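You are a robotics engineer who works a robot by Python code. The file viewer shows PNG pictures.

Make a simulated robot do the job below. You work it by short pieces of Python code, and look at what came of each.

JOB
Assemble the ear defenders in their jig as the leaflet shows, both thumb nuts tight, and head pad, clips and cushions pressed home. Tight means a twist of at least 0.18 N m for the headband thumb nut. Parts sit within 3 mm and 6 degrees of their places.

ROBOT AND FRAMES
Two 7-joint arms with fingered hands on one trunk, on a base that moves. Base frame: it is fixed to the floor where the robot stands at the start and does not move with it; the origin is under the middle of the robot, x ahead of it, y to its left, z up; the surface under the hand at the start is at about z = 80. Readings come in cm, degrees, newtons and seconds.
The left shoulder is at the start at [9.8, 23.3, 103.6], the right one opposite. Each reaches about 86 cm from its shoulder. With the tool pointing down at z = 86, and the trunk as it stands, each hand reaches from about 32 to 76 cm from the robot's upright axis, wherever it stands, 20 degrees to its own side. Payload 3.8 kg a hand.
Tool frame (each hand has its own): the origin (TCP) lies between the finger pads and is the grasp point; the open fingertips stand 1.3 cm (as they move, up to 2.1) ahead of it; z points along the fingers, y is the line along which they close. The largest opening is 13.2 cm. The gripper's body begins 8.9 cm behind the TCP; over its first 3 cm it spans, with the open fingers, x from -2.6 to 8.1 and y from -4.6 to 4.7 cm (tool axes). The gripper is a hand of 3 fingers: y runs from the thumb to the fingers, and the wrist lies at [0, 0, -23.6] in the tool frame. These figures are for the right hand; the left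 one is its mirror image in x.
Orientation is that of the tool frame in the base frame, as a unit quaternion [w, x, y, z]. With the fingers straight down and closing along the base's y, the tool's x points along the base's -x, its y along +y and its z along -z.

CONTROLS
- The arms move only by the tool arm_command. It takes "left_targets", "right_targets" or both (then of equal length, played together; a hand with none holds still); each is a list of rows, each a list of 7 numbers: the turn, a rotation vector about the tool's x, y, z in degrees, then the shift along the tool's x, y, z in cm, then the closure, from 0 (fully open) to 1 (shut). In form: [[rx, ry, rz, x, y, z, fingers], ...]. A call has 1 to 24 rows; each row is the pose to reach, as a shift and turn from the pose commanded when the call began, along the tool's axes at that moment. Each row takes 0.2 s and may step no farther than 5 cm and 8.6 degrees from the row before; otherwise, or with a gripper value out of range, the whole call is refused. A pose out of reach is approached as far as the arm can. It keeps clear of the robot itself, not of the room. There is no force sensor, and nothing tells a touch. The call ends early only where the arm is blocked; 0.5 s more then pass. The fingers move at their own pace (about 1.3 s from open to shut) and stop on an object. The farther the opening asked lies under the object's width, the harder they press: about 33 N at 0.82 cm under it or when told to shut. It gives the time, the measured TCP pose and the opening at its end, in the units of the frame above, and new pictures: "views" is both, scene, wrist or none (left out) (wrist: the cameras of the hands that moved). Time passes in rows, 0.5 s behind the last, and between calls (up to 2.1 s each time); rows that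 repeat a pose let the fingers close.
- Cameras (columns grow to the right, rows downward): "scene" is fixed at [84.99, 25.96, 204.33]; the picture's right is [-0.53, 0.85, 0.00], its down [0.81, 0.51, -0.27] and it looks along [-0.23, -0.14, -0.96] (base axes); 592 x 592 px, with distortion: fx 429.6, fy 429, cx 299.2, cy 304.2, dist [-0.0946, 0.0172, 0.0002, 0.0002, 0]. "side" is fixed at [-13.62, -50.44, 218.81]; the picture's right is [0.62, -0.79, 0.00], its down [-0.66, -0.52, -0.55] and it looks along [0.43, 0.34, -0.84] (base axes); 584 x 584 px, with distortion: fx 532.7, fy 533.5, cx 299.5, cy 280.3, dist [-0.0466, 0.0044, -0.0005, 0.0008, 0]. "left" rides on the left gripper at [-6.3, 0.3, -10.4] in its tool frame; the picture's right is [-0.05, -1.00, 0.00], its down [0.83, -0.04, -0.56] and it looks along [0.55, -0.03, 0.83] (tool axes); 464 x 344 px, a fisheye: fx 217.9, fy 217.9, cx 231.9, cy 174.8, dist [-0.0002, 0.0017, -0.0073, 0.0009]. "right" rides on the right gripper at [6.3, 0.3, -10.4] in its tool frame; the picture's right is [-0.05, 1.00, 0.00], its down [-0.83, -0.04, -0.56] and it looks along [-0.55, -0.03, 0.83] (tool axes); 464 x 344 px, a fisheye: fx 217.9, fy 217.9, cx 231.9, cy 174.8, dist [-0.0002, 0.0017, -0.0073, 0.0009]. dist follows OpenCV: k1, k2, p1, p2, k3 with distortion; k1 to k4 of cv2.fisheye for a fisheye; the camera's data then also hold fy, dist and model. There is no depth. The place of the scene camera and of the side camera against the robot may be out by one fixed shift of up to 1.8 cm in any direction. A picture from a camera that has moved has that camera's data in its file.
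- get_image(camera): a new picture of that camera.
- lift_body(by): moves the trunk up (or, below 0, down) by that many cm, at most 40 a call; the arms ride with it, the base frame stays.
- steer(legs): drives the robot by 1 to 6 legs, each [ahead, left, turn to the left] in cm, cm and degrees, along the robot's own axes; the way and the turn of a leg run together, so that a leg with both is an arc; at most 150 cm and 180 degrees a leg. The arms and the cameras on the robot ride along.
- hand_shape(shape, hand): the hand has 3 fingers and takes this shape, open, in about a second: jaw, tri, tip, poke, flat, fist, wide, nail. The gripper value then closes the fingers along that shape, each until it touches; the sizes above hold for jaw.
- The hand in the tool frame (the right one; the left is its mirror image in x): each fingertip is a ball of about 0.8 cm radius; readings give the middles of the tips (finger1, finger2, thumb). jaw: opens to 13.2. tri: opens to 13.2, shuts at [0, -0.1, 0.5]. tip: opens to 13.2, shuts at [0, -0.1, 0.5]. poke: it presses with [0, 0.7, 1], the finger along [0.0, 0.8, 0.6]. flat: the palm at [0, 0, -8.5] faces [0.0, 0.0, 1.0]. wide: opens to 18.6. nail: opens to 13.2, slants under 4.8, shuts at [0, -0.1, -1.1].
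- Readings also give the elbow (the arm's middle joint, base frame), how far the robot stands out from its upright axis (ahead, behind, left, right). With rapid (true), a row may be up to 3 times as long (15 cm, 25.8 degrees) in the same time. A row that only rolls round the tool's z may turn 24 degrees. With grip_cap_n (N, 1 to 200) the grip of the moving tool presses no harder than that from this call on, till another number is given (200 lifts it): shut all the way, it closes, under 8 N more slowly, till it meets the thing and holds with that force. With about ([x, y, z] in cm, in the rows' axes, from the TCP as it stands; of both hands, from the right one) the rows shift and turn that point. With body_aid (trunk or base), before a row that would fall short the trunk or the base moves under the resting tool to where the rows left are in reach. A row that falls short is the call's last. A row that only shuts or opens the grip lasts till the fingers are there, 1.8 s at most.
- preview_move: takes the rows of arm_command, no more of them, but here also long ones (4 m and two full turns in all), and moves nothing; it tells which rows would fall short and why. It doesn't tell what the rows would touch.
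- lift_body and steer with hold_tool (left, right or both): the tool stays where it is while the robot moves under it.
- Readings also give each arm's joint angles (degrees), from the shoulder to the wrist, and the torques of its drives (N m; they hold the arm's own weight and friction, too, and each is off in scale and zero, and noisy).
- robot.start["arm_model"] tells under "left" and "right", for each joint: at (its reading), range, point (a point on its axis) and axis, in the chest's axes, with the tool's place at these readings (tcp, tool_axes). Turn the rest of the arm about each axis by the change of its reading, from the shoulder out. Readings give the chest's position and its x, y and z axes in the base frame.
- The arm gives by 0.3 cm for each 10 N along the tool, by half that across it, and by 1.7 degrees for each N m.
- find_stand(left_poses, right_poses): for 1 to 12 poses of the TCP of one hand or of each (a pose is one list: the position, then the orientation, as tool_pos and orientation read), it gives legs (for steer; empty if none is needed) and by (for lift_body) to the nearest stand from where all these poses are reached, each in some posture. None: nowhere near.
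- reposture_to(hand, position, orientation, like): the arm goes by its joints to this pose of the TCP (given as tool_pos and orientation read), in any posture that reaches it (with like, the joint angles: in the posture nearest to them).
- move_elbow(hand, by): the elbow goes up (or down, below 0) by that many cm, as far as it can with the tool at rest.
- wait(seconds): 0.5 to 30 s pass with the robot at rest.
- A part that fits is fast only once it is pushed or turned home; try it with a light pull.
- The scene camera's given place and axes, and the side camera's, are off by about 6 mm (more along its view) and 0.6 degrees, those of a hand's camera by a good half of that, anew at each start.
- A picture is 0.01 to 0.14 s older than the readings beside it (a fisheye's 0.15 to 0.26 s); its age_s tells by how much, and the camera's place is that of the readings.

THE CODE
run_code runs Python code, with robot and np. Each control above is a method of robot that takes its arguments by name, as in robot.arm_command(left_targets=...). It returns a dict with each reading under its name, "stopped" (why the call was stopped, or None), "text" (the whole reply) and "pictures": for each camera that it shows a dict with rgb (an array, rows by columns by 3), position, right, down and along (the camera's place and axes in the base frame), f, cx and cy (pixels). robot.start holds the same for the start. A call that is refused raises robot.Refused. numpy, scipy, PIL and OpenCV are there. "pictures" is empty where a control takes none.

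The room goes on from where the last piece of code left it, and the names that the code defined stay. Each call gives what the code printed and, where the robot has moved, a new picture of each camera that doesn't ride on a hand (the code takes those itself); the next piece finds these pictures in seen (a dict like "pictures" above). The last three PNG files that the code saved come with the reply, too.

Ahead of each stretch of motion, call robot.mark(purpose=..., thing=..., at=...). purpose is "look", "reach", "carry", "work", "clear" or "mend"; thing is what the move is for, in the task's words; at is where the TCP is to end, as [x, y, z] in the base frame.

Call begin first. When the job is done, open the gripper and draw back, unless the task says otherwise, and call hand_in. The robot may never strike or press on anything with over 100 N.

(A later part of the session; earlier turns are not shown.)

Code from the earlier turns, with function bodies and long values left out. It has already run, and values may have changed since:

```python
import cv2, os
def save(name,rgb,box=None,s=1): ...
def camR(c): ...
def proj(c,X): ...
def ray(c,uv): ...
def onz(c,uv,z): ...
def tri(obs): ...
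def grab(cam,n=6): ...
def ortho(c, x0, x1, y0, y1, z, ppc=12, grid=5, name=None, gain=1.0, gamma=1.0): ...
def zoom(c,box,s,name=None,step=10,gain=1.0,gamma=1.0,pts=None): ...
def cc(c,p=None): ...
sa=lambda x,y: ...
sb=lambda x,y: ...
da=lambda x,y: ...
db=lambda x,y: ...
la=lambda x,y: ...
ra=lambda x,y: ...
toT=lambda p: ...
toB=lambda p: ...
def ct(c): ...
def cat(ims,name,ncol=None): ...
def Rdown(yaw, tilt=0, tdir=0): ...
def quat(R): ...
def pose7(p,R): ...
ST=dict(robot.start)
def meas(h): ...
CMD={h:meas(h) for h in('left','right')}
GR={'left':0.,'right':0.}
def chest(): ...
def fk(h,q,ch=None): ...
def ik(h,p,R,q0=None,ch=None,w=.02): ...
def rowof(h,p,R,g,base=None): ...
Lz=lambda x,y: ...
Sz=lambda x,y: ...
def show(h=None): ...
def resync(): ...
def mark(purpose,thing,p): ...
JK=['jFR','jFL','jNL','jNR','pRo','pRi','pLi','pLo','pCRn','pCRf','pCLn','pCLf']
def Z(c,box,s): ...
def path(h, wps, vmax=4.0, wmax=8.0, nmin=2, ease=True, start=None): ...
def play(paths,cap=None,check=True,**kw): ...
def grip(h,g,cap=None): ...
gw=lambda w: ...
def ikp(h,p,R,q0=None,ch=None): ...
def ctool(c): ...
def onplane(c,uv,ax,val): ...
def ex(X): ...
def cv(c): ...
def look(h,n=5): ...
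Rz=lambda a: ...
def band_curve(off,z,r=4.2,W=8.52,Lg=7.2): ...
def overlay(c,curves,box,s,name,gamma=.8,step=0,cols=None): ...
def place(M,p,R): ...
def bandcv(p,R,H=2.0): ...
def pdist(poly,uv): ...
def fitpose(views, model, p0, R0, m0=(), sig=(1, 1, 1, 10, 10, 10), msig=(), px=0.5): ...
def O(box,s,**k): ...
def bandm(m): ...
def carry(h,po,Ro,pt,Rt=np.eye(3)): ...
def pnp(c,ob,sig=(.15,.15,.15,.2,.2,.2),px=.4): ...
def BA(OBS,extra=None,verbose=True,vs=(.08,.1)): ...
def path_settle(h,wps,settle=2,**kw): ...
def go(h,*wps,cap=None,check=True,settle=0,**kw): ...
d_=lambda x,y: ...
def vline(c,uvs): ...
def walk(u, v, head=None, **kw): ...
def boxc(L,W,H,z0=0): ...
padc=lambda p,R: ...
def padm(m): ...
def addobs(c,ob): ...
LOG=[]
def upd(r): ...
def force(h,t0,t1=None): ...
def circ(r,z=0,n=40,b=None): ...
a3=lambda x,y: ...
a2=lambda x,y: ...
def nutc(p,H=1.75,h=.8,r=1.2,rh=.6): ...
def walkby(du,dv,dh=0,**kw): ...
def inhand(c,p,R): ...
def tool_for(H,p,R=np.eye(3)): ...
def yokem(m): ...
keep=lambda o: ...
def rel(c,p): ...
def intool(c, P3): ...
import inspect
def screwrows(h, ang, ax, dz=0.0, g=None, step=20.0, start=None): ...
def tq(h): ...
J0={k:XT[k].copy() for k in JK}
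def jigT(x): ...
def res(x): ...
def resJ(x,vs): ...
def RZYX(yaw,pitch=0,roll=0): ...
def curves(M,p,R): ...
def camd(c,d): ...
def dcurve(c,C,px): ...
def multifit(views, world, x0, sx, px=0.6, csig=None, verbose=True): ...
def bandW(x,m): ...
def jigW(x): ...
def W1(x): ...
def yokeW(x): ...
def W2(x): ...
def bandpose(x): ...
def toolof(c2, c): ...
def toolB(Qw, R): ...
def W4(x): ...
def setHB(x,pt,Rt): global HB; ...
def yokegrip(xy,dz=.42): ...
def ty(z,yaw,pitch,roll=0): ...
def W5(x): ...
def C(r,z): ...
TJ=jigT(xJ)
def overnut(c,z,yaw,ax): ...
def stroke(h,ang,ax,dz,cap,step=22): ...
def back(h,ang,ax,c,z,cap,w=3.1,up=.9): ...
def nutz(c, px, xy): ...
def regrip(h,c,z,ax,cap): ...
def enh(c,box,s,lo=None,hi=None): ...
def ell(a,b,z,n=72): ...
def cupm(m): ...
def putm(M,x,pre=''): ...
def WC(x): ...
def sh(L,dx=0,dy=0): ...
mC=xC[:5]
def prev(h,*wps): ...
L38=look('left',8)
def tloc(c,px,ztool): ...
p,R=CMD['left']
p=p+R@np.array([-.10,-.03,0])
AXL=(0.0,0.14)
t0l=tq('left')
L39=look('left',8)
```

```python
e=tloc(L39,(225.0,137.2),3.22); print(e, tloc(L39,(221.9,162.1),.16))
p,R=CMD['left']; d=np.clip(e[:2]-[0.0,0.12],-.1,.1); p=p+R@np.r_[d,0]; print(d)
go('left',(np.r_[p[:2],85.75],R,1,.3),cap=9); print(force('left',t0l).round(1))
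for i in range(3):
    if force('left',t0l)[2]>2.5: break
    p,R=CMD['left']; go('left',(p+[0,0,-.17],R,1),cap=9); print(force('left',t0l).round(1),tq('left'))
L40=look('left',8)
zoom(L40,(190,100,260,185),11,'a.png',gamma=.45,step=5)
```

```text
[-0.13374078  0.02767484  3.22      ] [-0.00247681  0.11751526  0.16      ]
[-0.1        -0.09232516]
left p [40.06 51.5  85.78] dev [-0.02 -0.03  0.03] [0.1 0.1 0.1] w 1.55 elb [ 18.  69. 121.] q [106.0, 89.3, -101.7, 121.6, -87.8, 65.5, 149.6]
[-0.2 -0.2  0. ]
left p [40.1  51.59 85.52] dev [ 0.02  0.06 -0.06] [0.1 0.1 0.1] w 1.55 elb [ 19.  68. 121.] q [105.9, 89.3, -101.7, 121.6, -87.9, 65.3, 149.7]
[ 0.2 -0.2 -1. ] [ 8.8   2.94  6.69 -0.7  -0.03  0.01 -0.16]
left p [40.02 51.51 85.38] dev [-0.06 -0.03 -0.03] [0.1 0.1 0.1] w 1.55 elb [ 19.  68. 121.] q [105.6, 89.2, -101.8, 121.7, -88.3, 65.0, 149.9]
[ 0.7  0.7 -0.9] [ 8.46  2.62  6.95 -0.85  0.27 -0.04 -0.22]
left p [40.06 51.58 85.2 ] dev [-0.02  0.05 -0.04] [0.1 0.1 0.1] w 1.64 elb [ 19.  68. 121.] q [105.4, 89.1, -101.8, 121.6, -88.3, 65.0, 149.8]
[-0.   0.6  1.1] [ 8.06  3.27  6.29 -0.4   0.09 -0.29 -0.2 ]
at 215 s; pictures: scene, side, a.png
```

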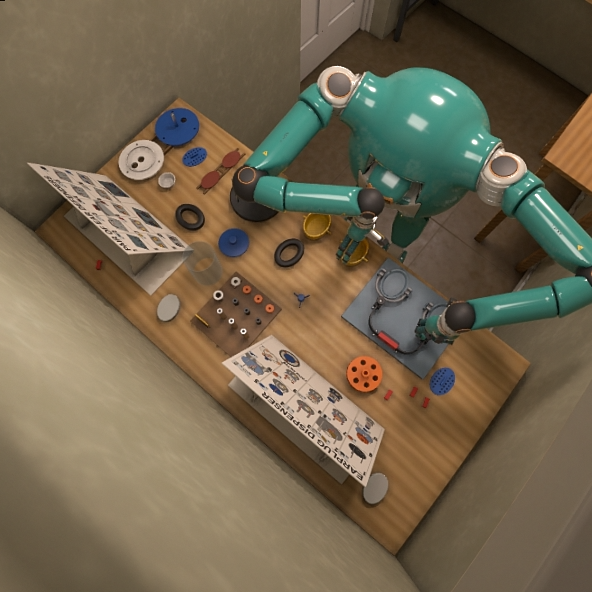

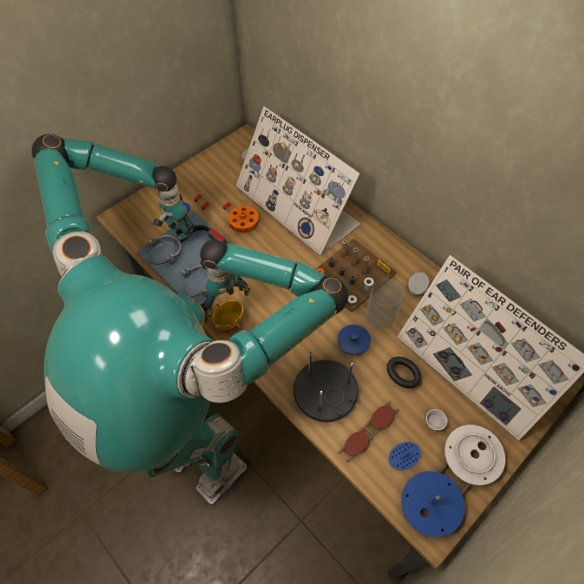

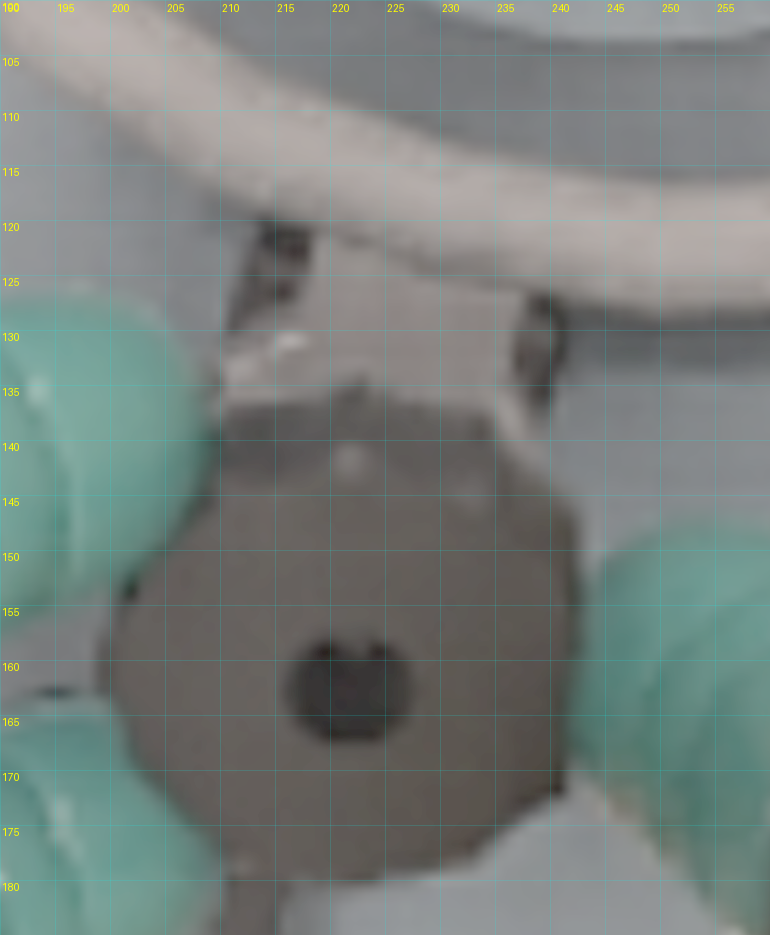

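```python
mark('work','screw down the left thumb nut',CMD['left'][0])
p,R=CMD['left']; cL=(p+R@np.array([*AXL,0]))[:2]; print(cL)
rows=[(p+[0,0,-.08],R,1)]+screwrows('left',155,AXL,dz=-.02,step=22,start=(p+[0,0,-.08],R))
play({'left':rows},cap=9); show('left'); print(tq('left'),force('left',t0l).round(1),ST['left_fingertips'])
L41=look('left',8)
stroke('left',157,AXL,-.02,9); print(force('left',t0l).round(1))
L42=look('left',8)
cat([zoom(c,(170,90,280,200),5,None,gamma=.5) for c in (L41,L42)],'a.png',2)
```

```text
[40.11739018 51.395371  ]
left p [40.09 51.18 85.18] dev [-0.12 -0.11  0.04] [0.2 0.3 0.2] w 1.6 elb [ 19.  69. 121.] q [101.9, 88.2, -98.7, 121.1, -88.9, 65.3, -5.0]
[ 7.52  3.82  4.99 -0.86 -0.09  0.46 -0.23] [ 1.5 -2.1  1.5] [[-1.27, 1.64, 0.64], [1.19, 1.59, 0.55], [0.03, -1.7, 0.41]]
left p [39.99 51.47 85.03] dev [-0.01  0.01 -0.09] [-0.2 -0.2  0.1] w 1.53 elb [ 19.  68. 121.] q [103.3, 89.0, -100.0, 121.5, -88.9, 65.0, -162.1]
   tq [ 7.39  2.73  6.32  0.59  0.54 -0.14 -0.16] tips [[-1.3, 1.75, 0.59], [1.19, 1.59, 0.55], [-0.04, -1.62, 0.44]]
[1.9 1.8 0.9]
at 220 s; pictures: scene, side, a.png
```

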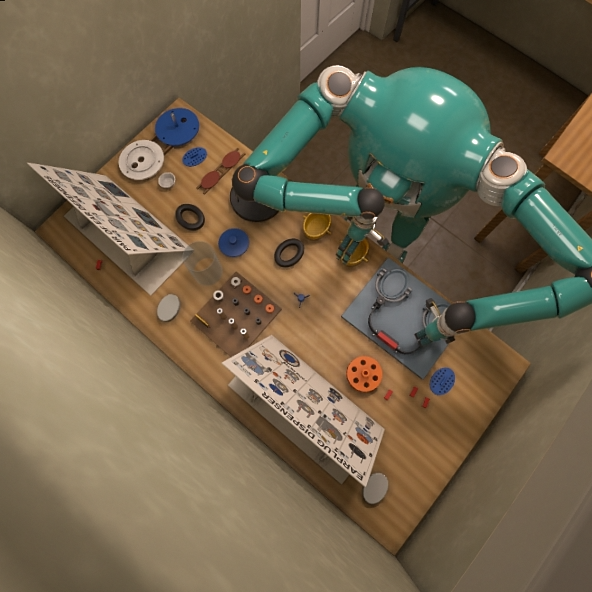

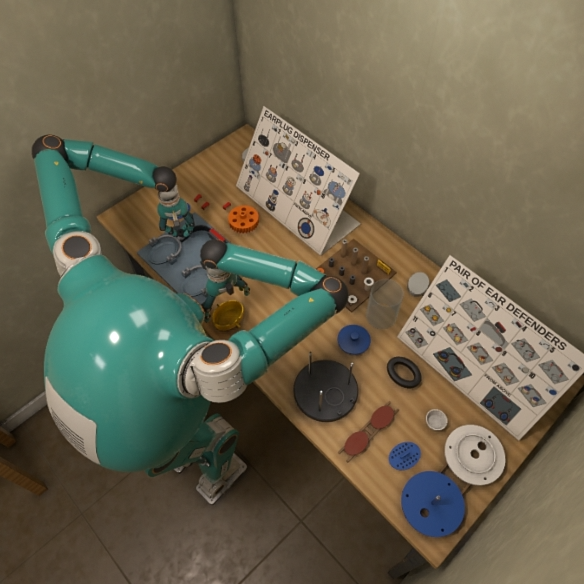

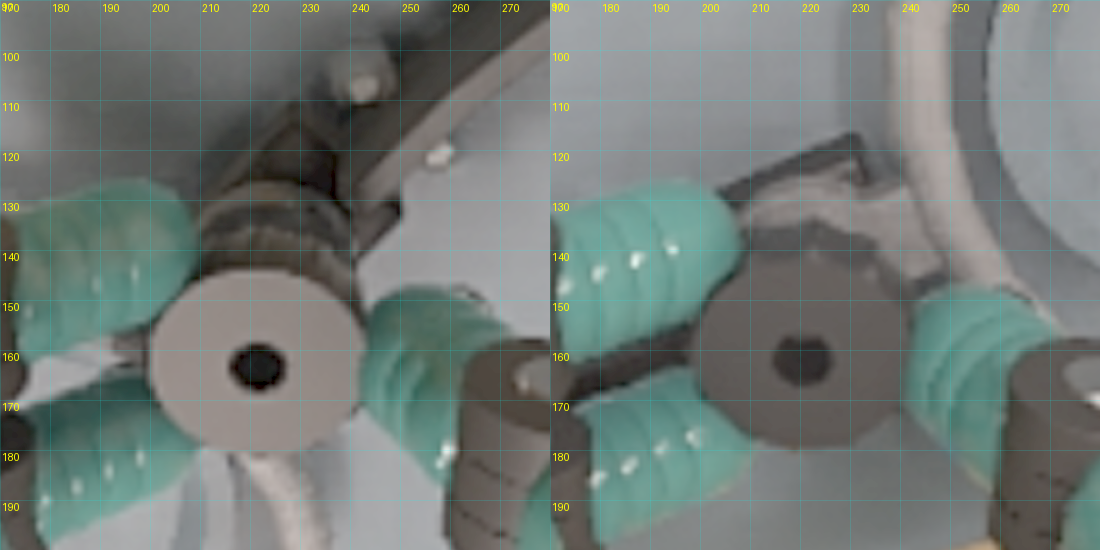

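```python
back('left',312,AXL,cL,85.5,9,up=1.1)
L43=look('left',8); t0l=tq('left')
e=tloc(L43,(221.5,158),.55)
cat([zoom(c,(180,90,270,190),6,None,gamma=.5) for c in (L40,L43)],'a.png',2)
```

```text
left p [40.05 51.55 85.35] dev [-0.03  0.02 -0.15] [-0.1  0.1 -0. ] w 3.06 elb [ 19.  68. 122.] q [104.3, 88.5, -102.0, 121.2, -88.7, 64.4, 149.9]
   tq [ 8.3   2.43  6.72 -0.85 -0.12 -0.09 -0.21]
at 225 s; pictures: scene, side, a.png
```

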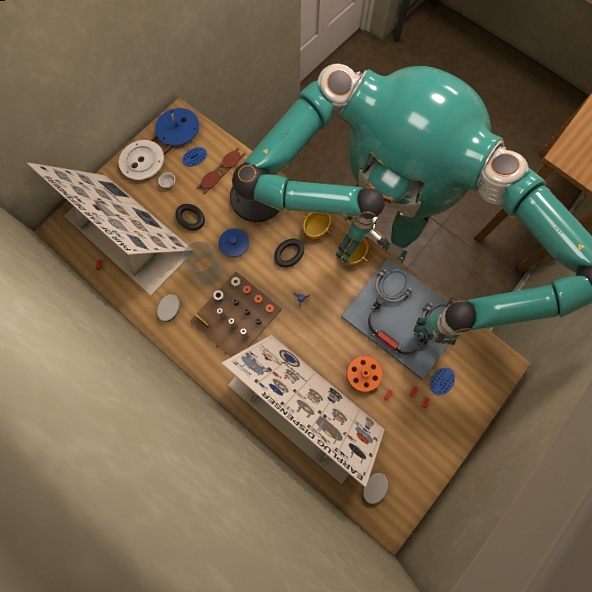

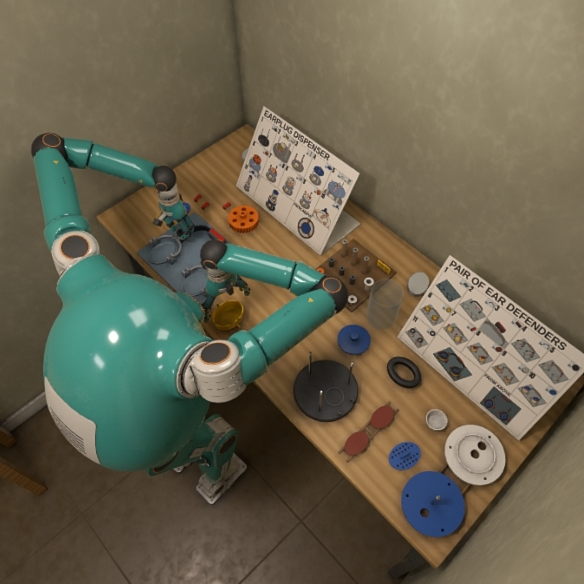

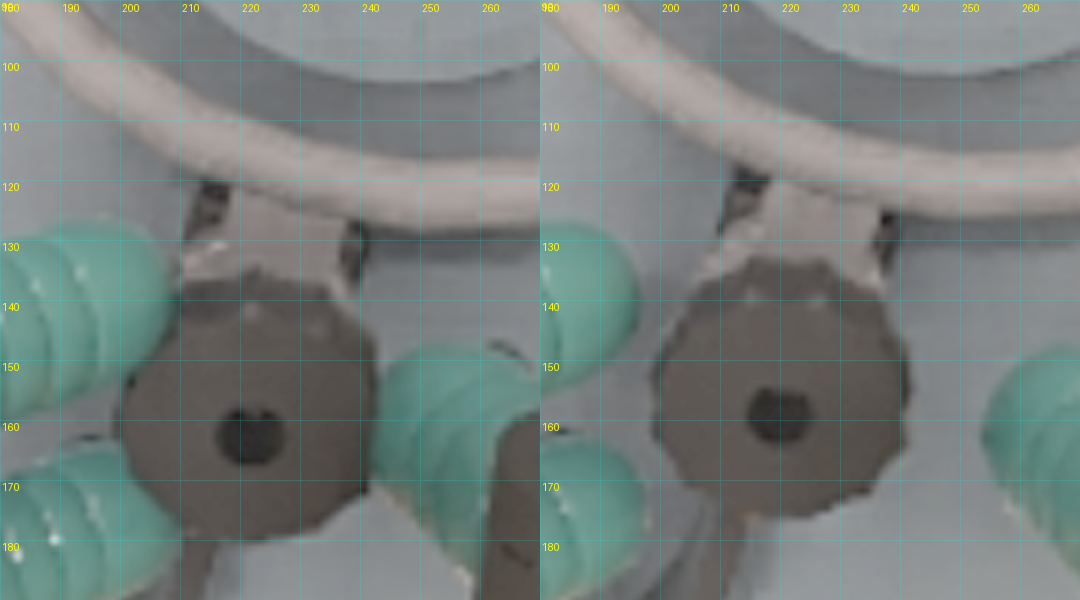

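```python
def play1(h,P,cap=None,check=True):
    # one call, rolls may add up to more than half a turn
    rows=[list(rowof(h,*x)) for x in P]; prevr=0
    for r_ in rows:
        if np.hypot(r_[0],r_[1])<1e-3:
            while r_[2]-prevr>180: r_[2]-=360
            while r_[2]-prevr<-180: r_[2]+=360
            prevr=r_[2]
    a={h+'_targets':rows}
    if check:
        t=robot.preview_move(**a)['text']
        if 'every row is in reach' not in t: print('NOT MOVED:',t); raise RuntimeError('reach')
    if cap is not None: a['grip_cap_n']=cap
    r=upd(robot.arm_command(**a)); CMD[h]=(P[-1][0],P[-1][1]); GR[h]=P[-1][2]
    if r['stopped']: print('STOPPED',r['stopped']); CMD[h]=meas(h); raise RuntimeError('stopped')
    return r
def stroke(h,ang,ax,dz,cap,step=22,shut=False):
    P=screwrows(h,ang,ax,dz=dz,step=step,g=1)
    if shut: P=[(*CMD[h],1)]+P
    play1(h,P,cap); show(h); print('   tq',tq(h),'tips',ST[h+'_fingertips'])
def back(h,ang,ax,c,z,cap,w=3.1,up=.9):
    p,R=CMD[h]; g=gw(w)
    rows=[(p,R,g)]+([(p+[0,0,up],R,g)] if up else [])
    rr=screwrows(h,-ang,ax,g=g,step=23.5,start=(p+[0,0,up],R)); Re=rr[-1][1]
    pe=np.r_[c,z]-Re@np.array([ax[0],ax[1],0]); d=pe-rr[-1][0]; n=len(rr)
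    rr=[(q+np.r_[d[:2]*(i+1)/n,0],Rq,g) for i,(q,Rq,_) in enumerate(rr)]
    play1(h,rows+rr+[(pe,Re,g)],cap); show(h); print('   tq',tq(h))
cL=cL+CMD['left'][1][:2,:2]@np.array([0,.05])
grip('left',1,cap=9)
stroke('left',312,AXL,-.08,9)
back('left',312,AXL,cL,85.45,9,up=1.0)
L44=look('left',8)
cat([zoom(c,(180,90,270,190),6,None,gamma=.5) for c in (L43,L44)],'a.png',2)
```

```text
left p [40.08 51.54 85.32] dev [-0.01  0.01 -0.18] [-0.1  0.1  0.1] w 1.68 elb [ 19.  68. 122.] q [104.3, 88.5, -102.0, 121.2, -88.7, 64.3, 149.8]
  tips [[-1.2, 1.74, 0.52], [1.2, 1.74, 0.61], [-0.03, -1.69, 0.41]]
left p [39.95 51.44 85.44] dev [-0.04 -0.01  0.02] [-0.1  0.1  0.3] w 1.73 elb [ 19.  69. 121.] q [104.0, 88.8, -100.7, 121.6, -88.8, 65.1, -162.1]
   tq [ 8.5   2.98  7.07 -0.76 -0.1   0.08 -0.12] tips [[-1.2, 1.74, 0.52], [1.25, 1.7, 0.52], [-0.03, -1.69, 0.41]]
left p [40.04 51.59 85.46] dev [-0.06  0.11  0.01] [-0.1  0.1 -0.1] w 2.99 elb [ 19.  69. 122.] q [105.0, 88.6, -102.2, 121.3, -88.5, 64.4, 149.8]
   tq [ 8.46  2.86  6.63 -1.02 -0.08 -0.07 -0.19]
at 235 s; pictures: scene, side, a.png
```

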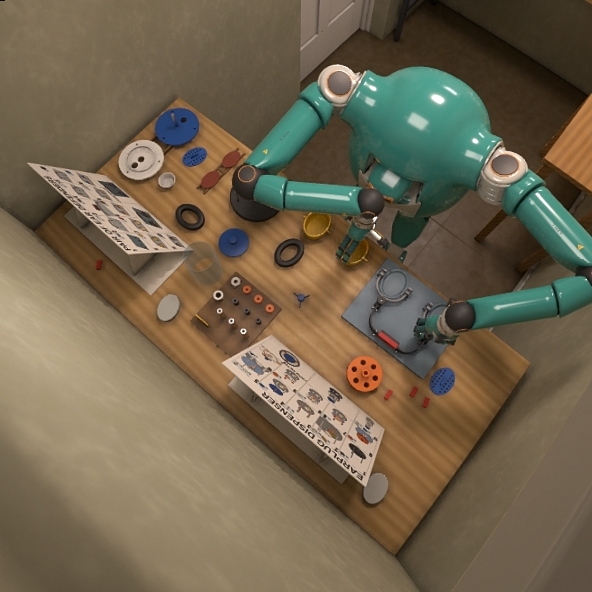

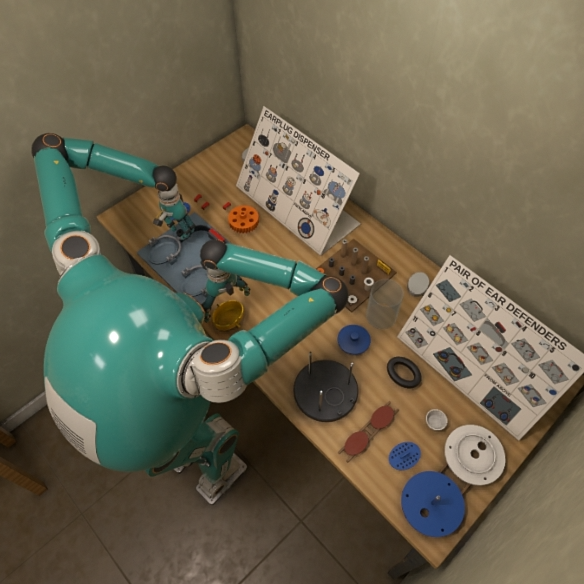

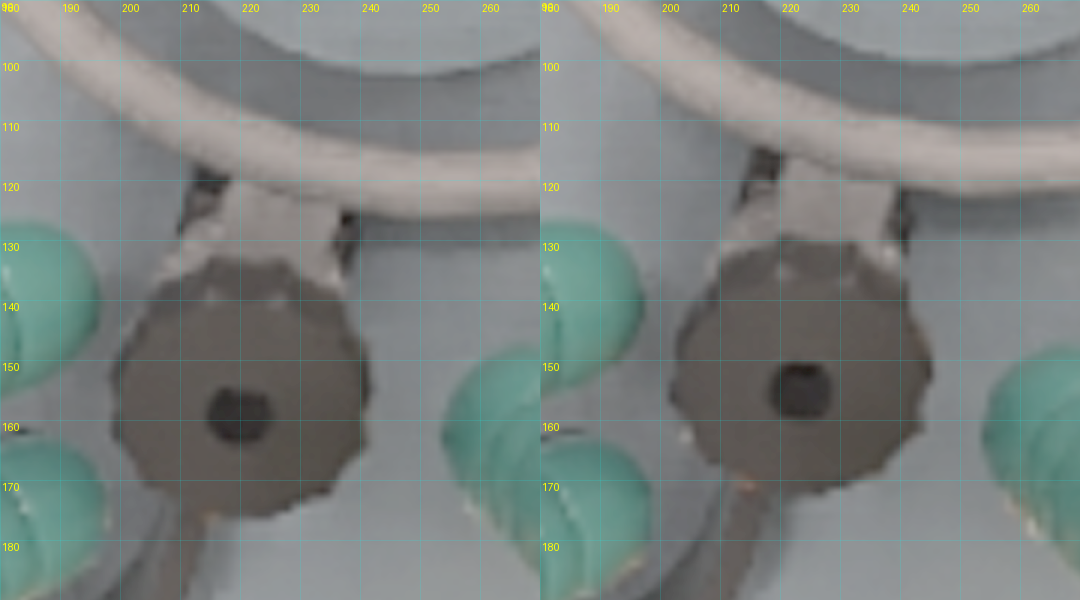

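```python
cL=cL+np.array([-.05,0.03])
pics=[]
for z in (85.36,85.3):
    stroke('left',312,AXL,-.07,9,shut=True)
    if tq('left')[6]<-.29: print('torque'); break
    back('left',312,AXL,cL,z,9,up=1.0)
    pics.append(look('left',8))
L45=pics[-1]
cat([zoom(c,(180,90,270,190),5,None,gamma=.5) for c in [L44]+pics],'a.png',3)
```

```text
left p [39.87 51.43 85.21] dev [-0.14  0.02 -0.17] [-0.1  0.1  0.2] w 1.78 elb [ 19.  69. 122.] q [105.0, 88.8, -101.8, 121.8, -88.8, 64.8, -161.9]
   tq [ 8.37  2.46  7.01 -0.7   0.11  0.02 -0.24] tips [[-1.18, 1.79, 0.49], [1.23, 1.65, 0.5], [0.05, -1.7, 0.38]]
left p [40.05 51.54 85.31] dev [ 0.    0.03 -0.05] [ 0.1 -0.1 -0. ] w 2.93 elb [ 19.  68. 122.] q [106.6, 88.2, -104.5, 120.9, -88.1, 63.8, 149.6]
   tq [ 8.75  3.03  6.67 -0.61 -0.14 -0.1  -0.09]
left p [39.88 51.42 85.2 ] dev [-0.08 -0.02 -0.09] [ 0.1 -0.4  0.1] w 1.77 elb [ 19.  69. 122.] q [105.7, 88.5, -103.2, 121.3, -88.2, 64.2, -162.2]
   tq [ 9.41  2.98  6.95 -1.62 -0.34  0.19 -0.16] tips [[-1.17, 1.6, 0.5], [1.23, 1.81, 0.48], [0.03, -1.67, 0.37]]
left p [40.03 51.51 85.38] dev [-0.01 -0.01  0.08] [ 0.1  0.1 -0. ] w 3.02 elb [ 19.  68. 122.] q [107.4, 87.8, -106.0, 121.0, -88.4, 63.0, 150.2]
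   tq [ 8.65  2.37  6.65 -0.95 -0.17 -0.11 -0.16]
at 253 s; pictures: scene, side, a.png
```

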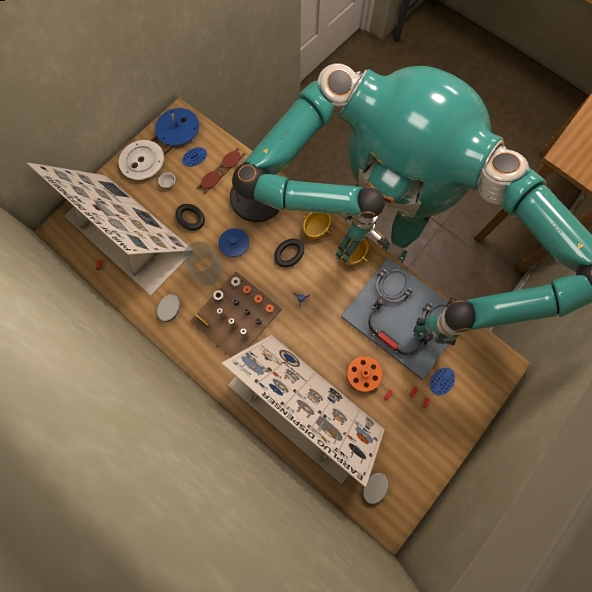

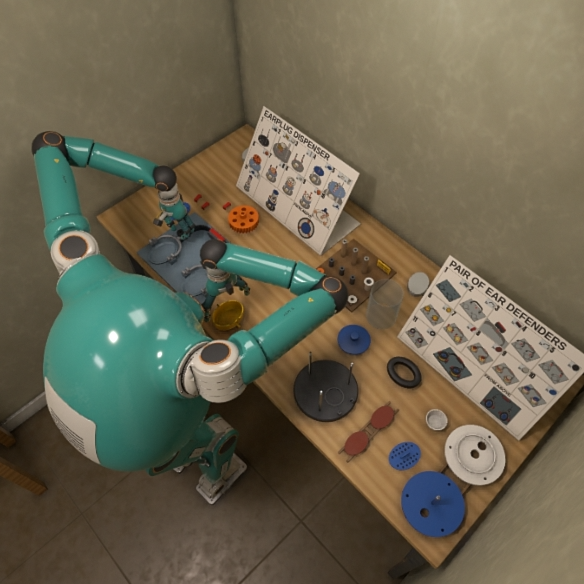

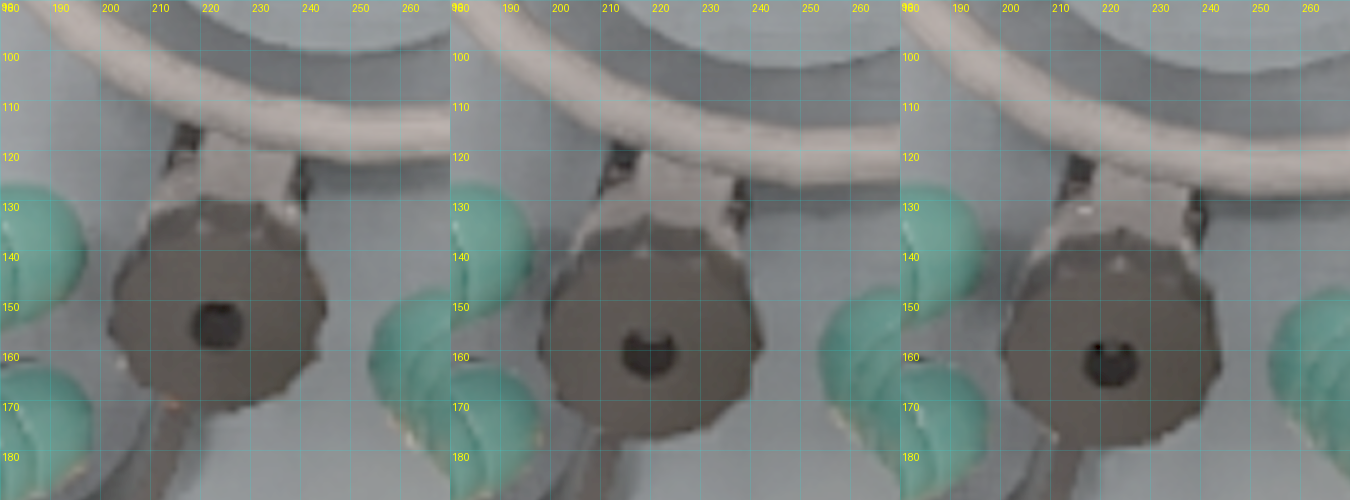

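```python
regrip('left',cL+[.05,0],85.45,AXL,15); t0l=tq('left'); L46=look('left',8)
p,R=CMD['left']
go('left',(p+[0,0,-.27],R,1),cap=15); print(force('left',t0l).round(1))
L47=look('left',8)
cat([zoom(c,(190,110,260,190),8,None,gamma=.45,step=5) for c in (L46,L47)],'a.png',2)
```

```text
left p [40.07 51.54 85.45] dev [-0.03  0.03  0.  ] [0.2 0.2 0.1] w 1.7 elb [ 19.  68. 122.] q [107.7, 87.9, -105.8, 120.9, -88.2, 63.3, 149.9]
   tq [ 8.58  2.23  6.46 -0.52  0.05  0.13 -0.14] tips [[-1.22, 1.61, 0.43], [1.22, 1.58, 0.52], [-0.06, -1.71, 0.46]]
left p [40.21 51.47 85.29] dev [ 0.11 -0.04  0.11] [0.1 0.2 0.1] w 1.67 elb [ 19.  68. 122.] q [107.5, 87.9, -105.8, 120.9, -88.4, 63.1, 149.8]
[-0.  -0.6  2.7]
at 255 s; pictures: scene, side, a.png
```

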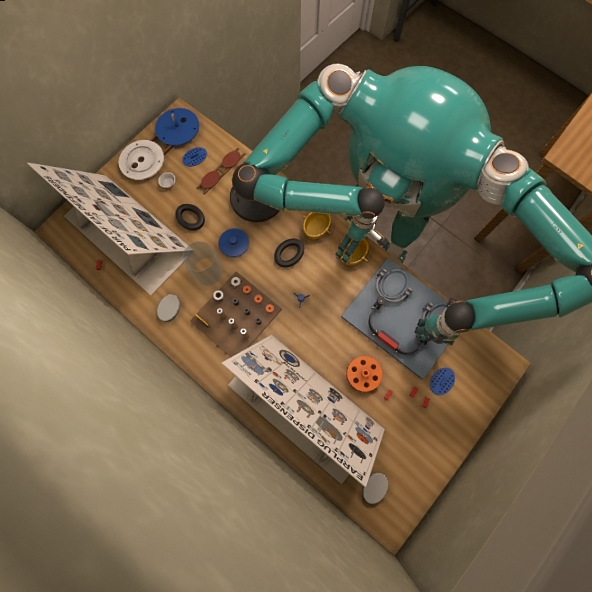

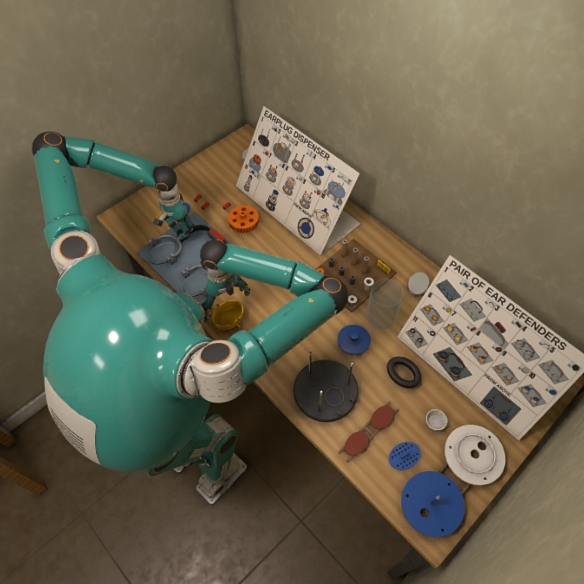

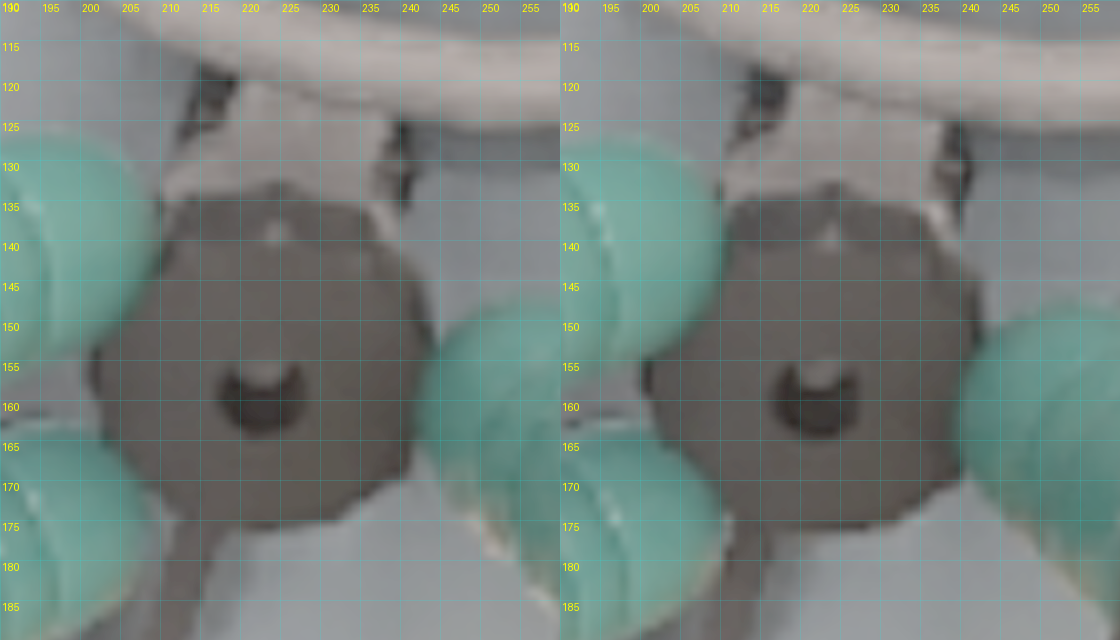

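```python
b7=np.array([l['left_joint torques'][6] for l in LOG[-40:]]); print(np.median(b7),b7.std()); B7=np.median(b7)
p,R=CMD['left']
play1('left',screwrows('left',156,AXL,dz=-.03,step=22,start=(p+[0,0,.12],R),g=1),15); show('left'); print(tq('left'))
for a in (80,76):
    if tq('left')[6]<B7-.09: break
    stroke('left',a,AXL,-.02,15)
L48=look('left',8)
cat([zoom(c,(190,110,260,190),8,None,gamma=.45,step=5) for c in (L42,L48)],'a.png',2)
```

```text
-0.155 0.031991209730174316
left p [40.18 51.09 85.19] dev [-0.04 -0.17 -0.08] [-0.1 -0.1  0. ] w 1.76 elb [ 19.  68. 122.] q [107.0, 87.5, -105.0, 121.1, -88.5, 63.4, -5.3]
[ 9.46  3.13  6.88 -0.31 -0.02  0.11 -0.16]
left p [39.98 51.29 85.23] dev [-0.06  0.02 -0.02] [-0.1 -0.2 -0.2] w 1.61 elb [ 19.  68. 122.] q [106.9, 88.5, -104.4, 121.6, -88.5, 63.5, -85.4]
   tq [ 8.56  2.04  6.92 -0.87 -0.22 -0.12 -0.32] tips [[-1.14, 1.72, 0.51], [1.23, 1.35, 0.44], [-0.01, -1.53, 0.4]]
at 259 s; pictures: scene, side, a.png
```

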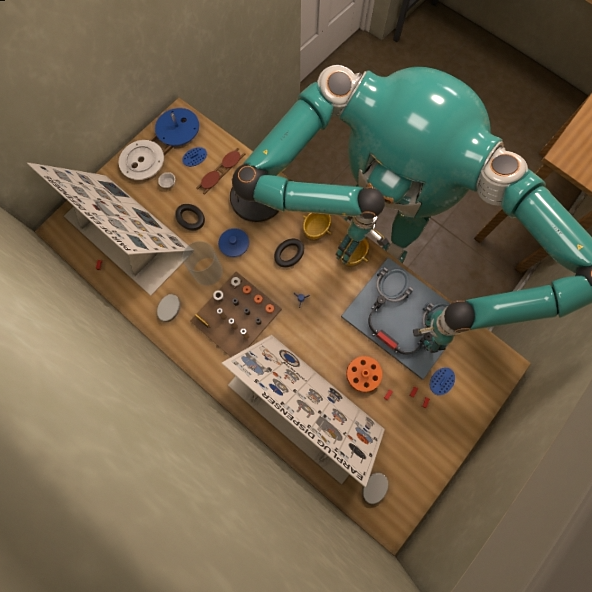

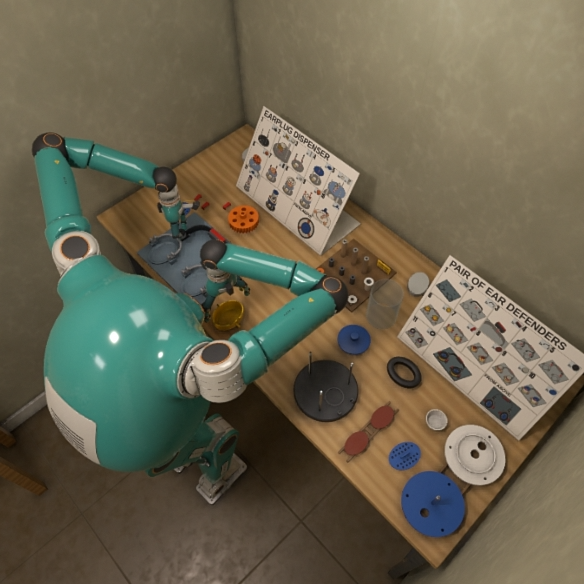

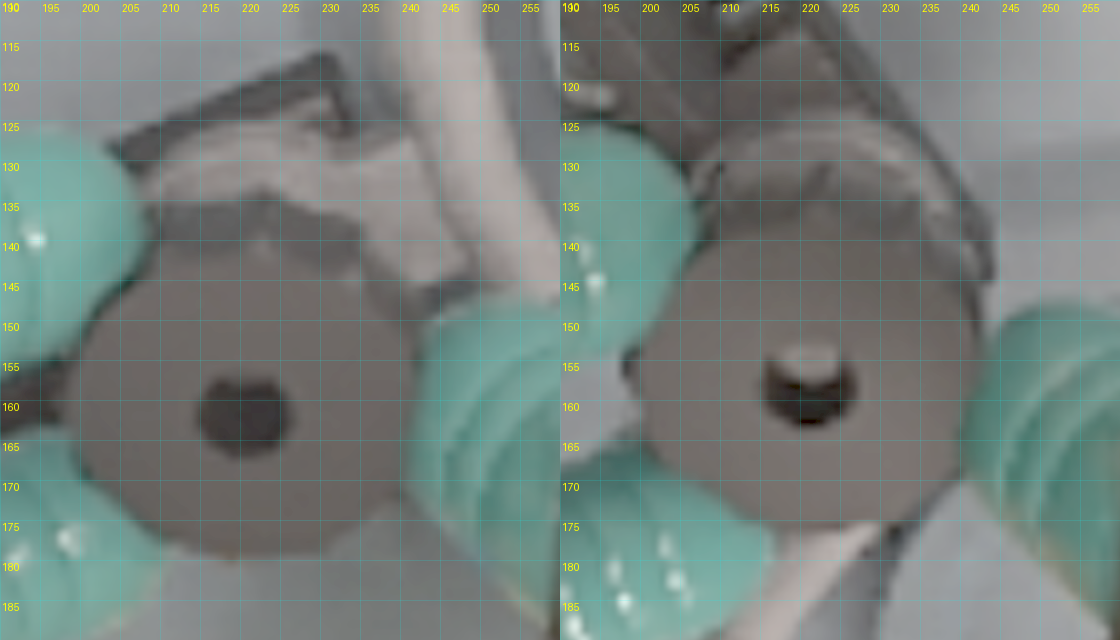

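```python
mark('work','tighten the left thumb nut',np.r_[cL,84.9])
back('left',95,AXL,cL+[.03,-.03],84.9,15,up=.7)
L49=look('left',6)
grip('left',1,cap=33); print(tq('left'))
L50=look('left',6)
for a in (32,18,14):
    stroke('left',a,AXL,0,33)
    if tq('left')[6]<B7-.29: break
L51=look('left',6); S=look('scene',8)
cat([zoom(c,(185,115,260,195),7,None,gamma=.45,step=5) for c in (L49,L50,L51)]+[overlay(cv(S),[TJ(J0[k]) for k in JK],np.array([335,245,475,385]),4,None)],'a.png',2)
```

```text
left p [40.16 51.23 84.78] dev [-0.06 -0.03 -0.12] [-0.2  0.1 -0. ] w 3.25 elb [ 19.  68. 122.] q [106.7, 87.3, -105.3, 120.8, -88.7, 62.9, 9.6]
   tq [ 9.14  3.3   7.1  -0.78 -0.22 -0.07 -0.22]
left p [40.2  51.24 84.78] dev [-0.02 -0.03 -0.12] [0.  0.  0.1] w 1.84 elb [ 20.  68. 122.] q [106.7, 87.3, -105.3, 120.8, -88.7, 62.9, 9.5]
  tips [[-1.21, 1.62, 0.46], [1.2, 1.58, 0.39], [0.07, -1.64, 0.24]]
[ 8.74  2.91  6.6  -0.97 -0.17  0.19 -0.13]
left p [40.18 51.25 84.83] dev [ 0.02  0.03 -0.07] [-0.   0.2 -0.4] w 1.84 elb [ 20.  68. 122.] q [105.1, 87.4, -103.3, 120.9, -88.9, 63.6, -22.1]
   tq [ 9.49  2.84  7.12 -0.27 -0.38  0.4  -0.41] tips [[-1.21, 1.62, 0.46], [1.2, 1.58, 0.39], [-0.03, -1.69, 0.32]]
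left p [40.17 51.21 84.82] dev [ 0.05  0.01 -0.08] [-0.1  0.  -0.5] w 1.84 elb [ 20.  68. 122.] q [105.9, 87.2, -104.5, 120.9, -89.0, 63.1, -39.7]
   tq [ 8.37  3.96  6.35 -0.86 -0.47  0.5  -0.45] tips [[-1.21, 1.62, 0.46], [1.2, 1.58, 0.39], [-0.03, -1.69, 0.32]]
at 265 s; pictures: scene, side, a.png
```

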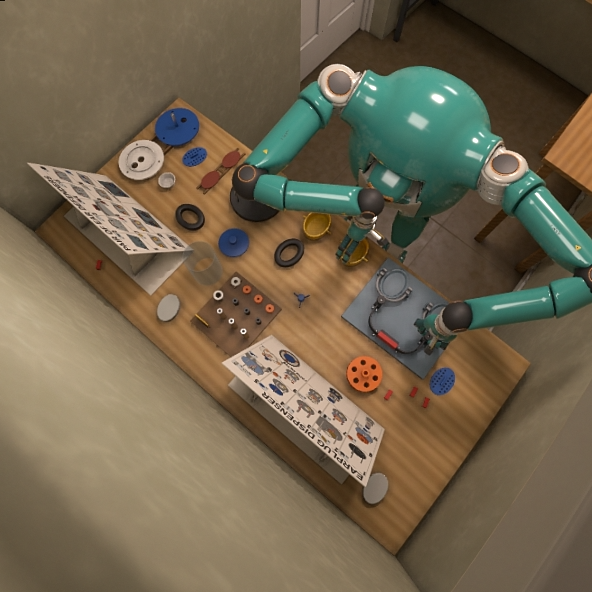

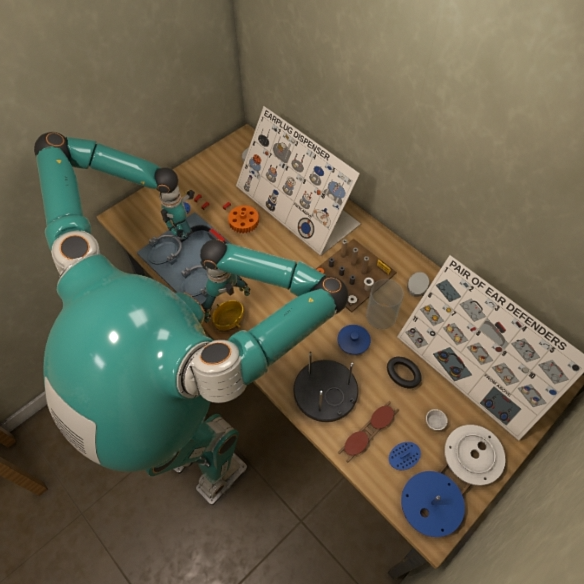

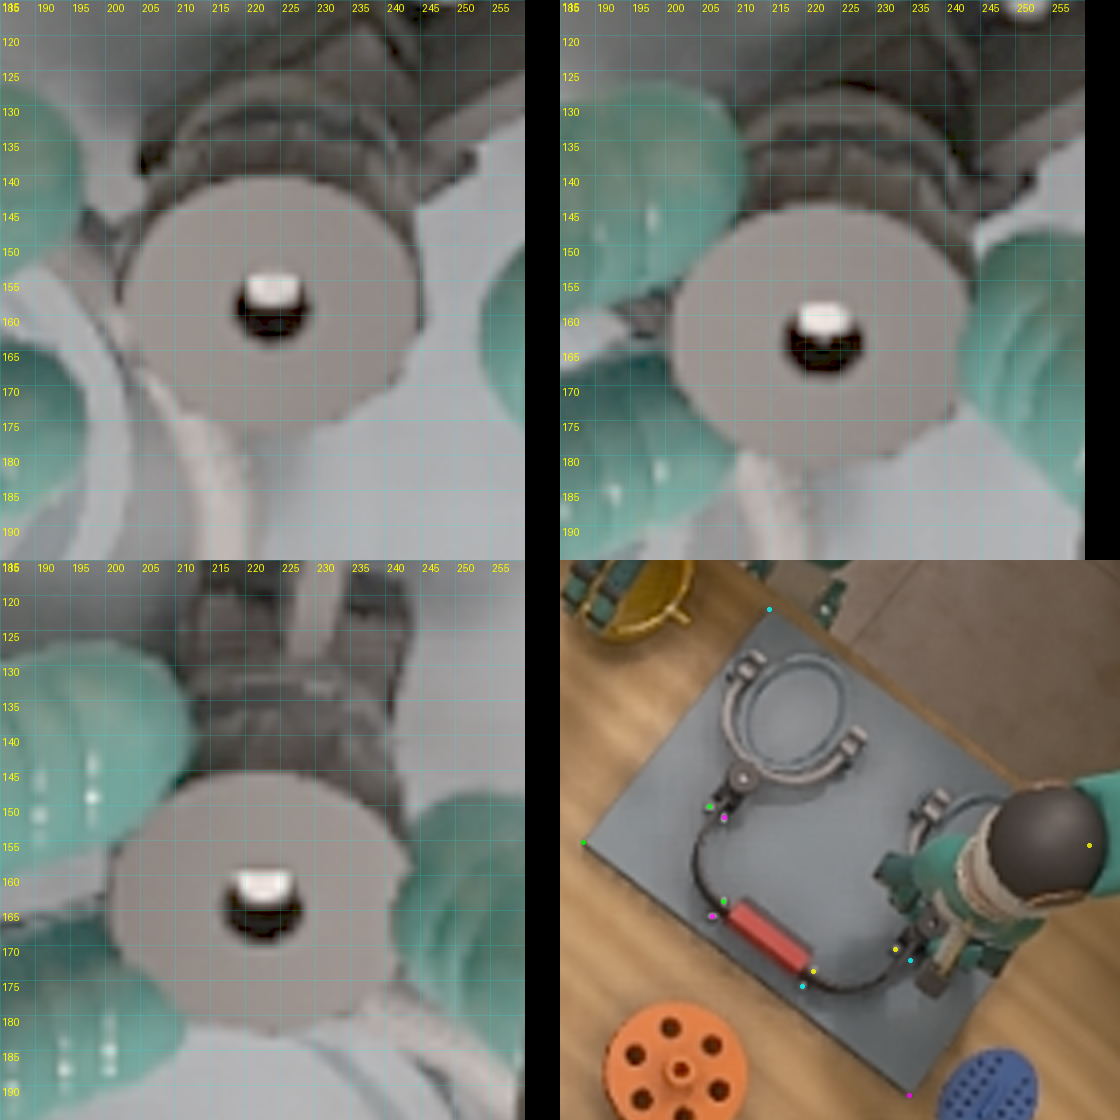

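```python
R49=look('right',10)
def ridge(c,curve,w=3.5,chan=lambda im:im[...,0]*1.+im[...,1]-im[...,2]*0.,sign=1,every=2):
    # brightest line across a projected curve -> pixel observations
    uv=proj(c,curve); t=np.gradient(uv,axis=0); n=np.c_[-t[:,1],t[:,0]]; n/=np.linalg.norm(n,axis=1)[:,None]+1e-9
    im=chan(c['rgb'].astype(np.float32)).astype(np.float32); s=np.arange(-w,w+.01,.25); out=[]
    for q,m in list(zip(uv,n))[::every]:
        P=q+s[:,None]*m
        if P.min()<2 or P[:,0].max()>im.shape[1]-3 or P[:,1].max()>im.shape[0]-3: continue
        v=sign*cv2.remap(im,P[:,0].astype(np.float32)[None],P[:,1].astype(np.float32)[None],cv2.INTER_CUBIC)[0]
        i=v.argmax()
        if 1<i<len(s)-2: out.append(tuple(P[i]))
    return out
c=cv(R49); x=np.array([32.7,18.26,80.07,0.1,0,0])
for it in range(2):
    W=putm(cupm(mC),x); pts=ridge(c,W['rim'])
    ob=[('rim',p) for p in pts]+O((0,0),2.2,p=[(499,121)])
    xx,_=multifit([(c,ob)],lambda z:putm(cupm(mC),[z[0],z[1],80.07+z[3],z[2],0,0]),[x[0],x[1],x[3],0],[1,1,10,.1],csig=[[1e-3]*6],verbose=it==1)
    x=np.array([xx[0],xx[1],80.07+xx[3],xx[2],0,0])
overlay(c,list(putm(cupm(mC),x).values()),np.array([140,30,320,190]),5,'a.png',gamma=.8,step=10)
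print(x,R49['tool'][0],CMD['right'][0],ST['right_fingertips'])
```

```text
right [-0.  0.  0.  0. -0. -0.] rim[-0.7] rim[-1.8] rim[-0.8] rim[-0.5] rim[-0.1] rim[0.2] rim[0.4] rim[0.5] rim[0.9] rim[0.9] rim[1.3] rim[1.4] rim[0.5] rim[-1.4] rim[-1.6] rim[-1.6] rim[-1.9] rim[-1.8] rim[-0.2] rim[-0.6] rim[0.6] rim[0.5] rim[0.2] rim[0.6] rim[0.6] rim[0.6] rim[0.4] rim[0.4] rim[0.4] rim[0.1] rim[-0.2] rim[-0.2] rim[-0.5] rim[-0.4] p[-0.1, 0.8]
x [32.77 18.06  0.36 -0.16] 
sd [0.02 0.02 0.48 0.05]
[32.76500757 18.06367565 79.91064621  0.35926387  0.          0.        ] [32.75339985 17.99198638 88.9534    ] [32.55 18.3  89.  ] [[1.22, 6.7, 0.49], [-1.11, 6.68, 0.51], [0.05, -6.84, 0.39]]
at 265 s; pictures: a.png
```

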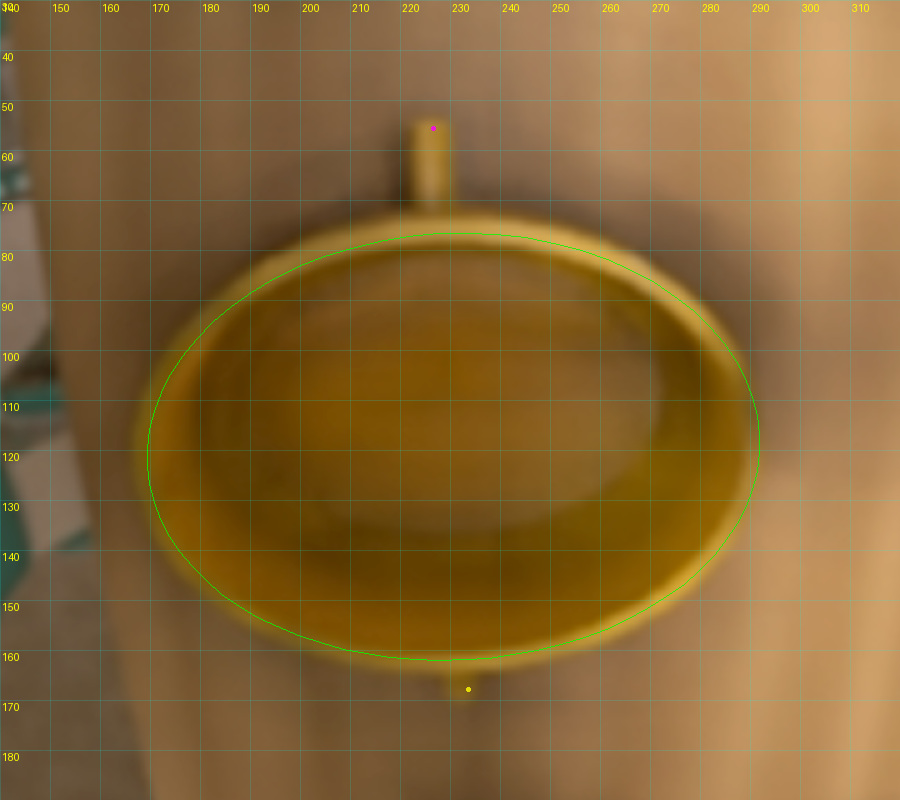

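```python
show()
grip('left',gw(3.3))
pl,Rl=CMD['left']; pr,Rr=CMD['right']
d=x[:2]-R49['tool'][0][:2]; print(d)
mark('reach','first cup',np.r_[pr[:2]+d,83.85])
A=path('right',[(np.r_[pr[:2]+d+[-.05,0],83.88],Rdown(-89.7),gw(11.4),1.3)])
B=path('left',[(pl+[0,0,3],Rl,None,1.5),([38,53,91.5],Rdown(-22),gw(5),2)])
n=max(len(A),len(B)); 
play({'right':A,'left':B+[B[-1]]}); show()
grip('right',1,cap=12); t0r=tq('right')
R50=look('right',8); L52=look('left',8)
zoom(R50,(0,0,464,344),2.4,'a.png',gamma=.8,step=0)
zoom(L52,(0,0,464,344),2.4,'b.png',gamma=.7,step=0)
```

```text
left p [40.17 51.21 84.82] dev [ 0.05  0.01 -0.08] [-0.1  0.  -0.5] w 1.84 elb [ 20.  68. 122.] q [105.9, 87.2, -104.5, 120.9, -89.0, 63.1, -39.7]
right p [32.5  18.27 88.87] dev [-0.05 -0.03 -0.13] [ 0.1 -0.1  0. ] w 11.77 elb [ 46.  -8. 110.] q [94.7, 34.0, -69.6, 128.8, 83.8, -95.6, 121.8]
base [ 4.4 14.6] 0.2 chest [  5.9  15.1 113.8] [0.95, -0.0017, -0.3122] [-43.2, 4.9] t 265.4
left p [39.95 51.2  84.93] dev [-0.17 -0.    0.03] [-0.1  0.  -0. ] w 3.29 elb [ 20.  68. 122.] q [105.9, 87.3, -104.5, 121.0, -89.0, 63.1, -40.3]
  tips [[-1.24, 2.4, 0.46], [1.14, 2.43, 0.35], [-0.04, -2.63, 0.39]]
[0.01160772 0.07168927]
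left p [37.91 52.95 91.55] dev [-0.09 -0.05  0.05] [ 0.  -0.4  0.2] w 5.02 elb [ 14.  69. 124.] q [110.2, 97.2, -98.7, 125.4, -82.5, 71.9, -71.6]
right p [32.69 18.3  83.92] dev [ 0.18 -0.07  0.04] [ 0.2 -0.  -0.1] w 11.5 elb [ 45.  -9. 107.] q [89.8, 32.9, -75.3, 127.0, 75.6, -92.7, 119.6]
base [ 4.4 14.6] 0.2 chest [  5.9  15.2 113.8] [0.95, -0.0017, -0.3121] [-43.2, 4.9] t 268.4
right p [32.71 18.31 83.93] dev [ 0.2  -0.07  0.05] [ 0.2 -0.  -0.1] w 9.17 elb [ 45.  -9. 107.] q [89.8, 32.9, -75.2, 127.0, 75.6, -92.7, 119.6]
  tips [[1.18, 5.29, 0.51], [-1.2, 5.18, 0.51], [-0.11, -5.71, 0.48]]
at 270 s; pictures: scene, side, a.png, b.png
```

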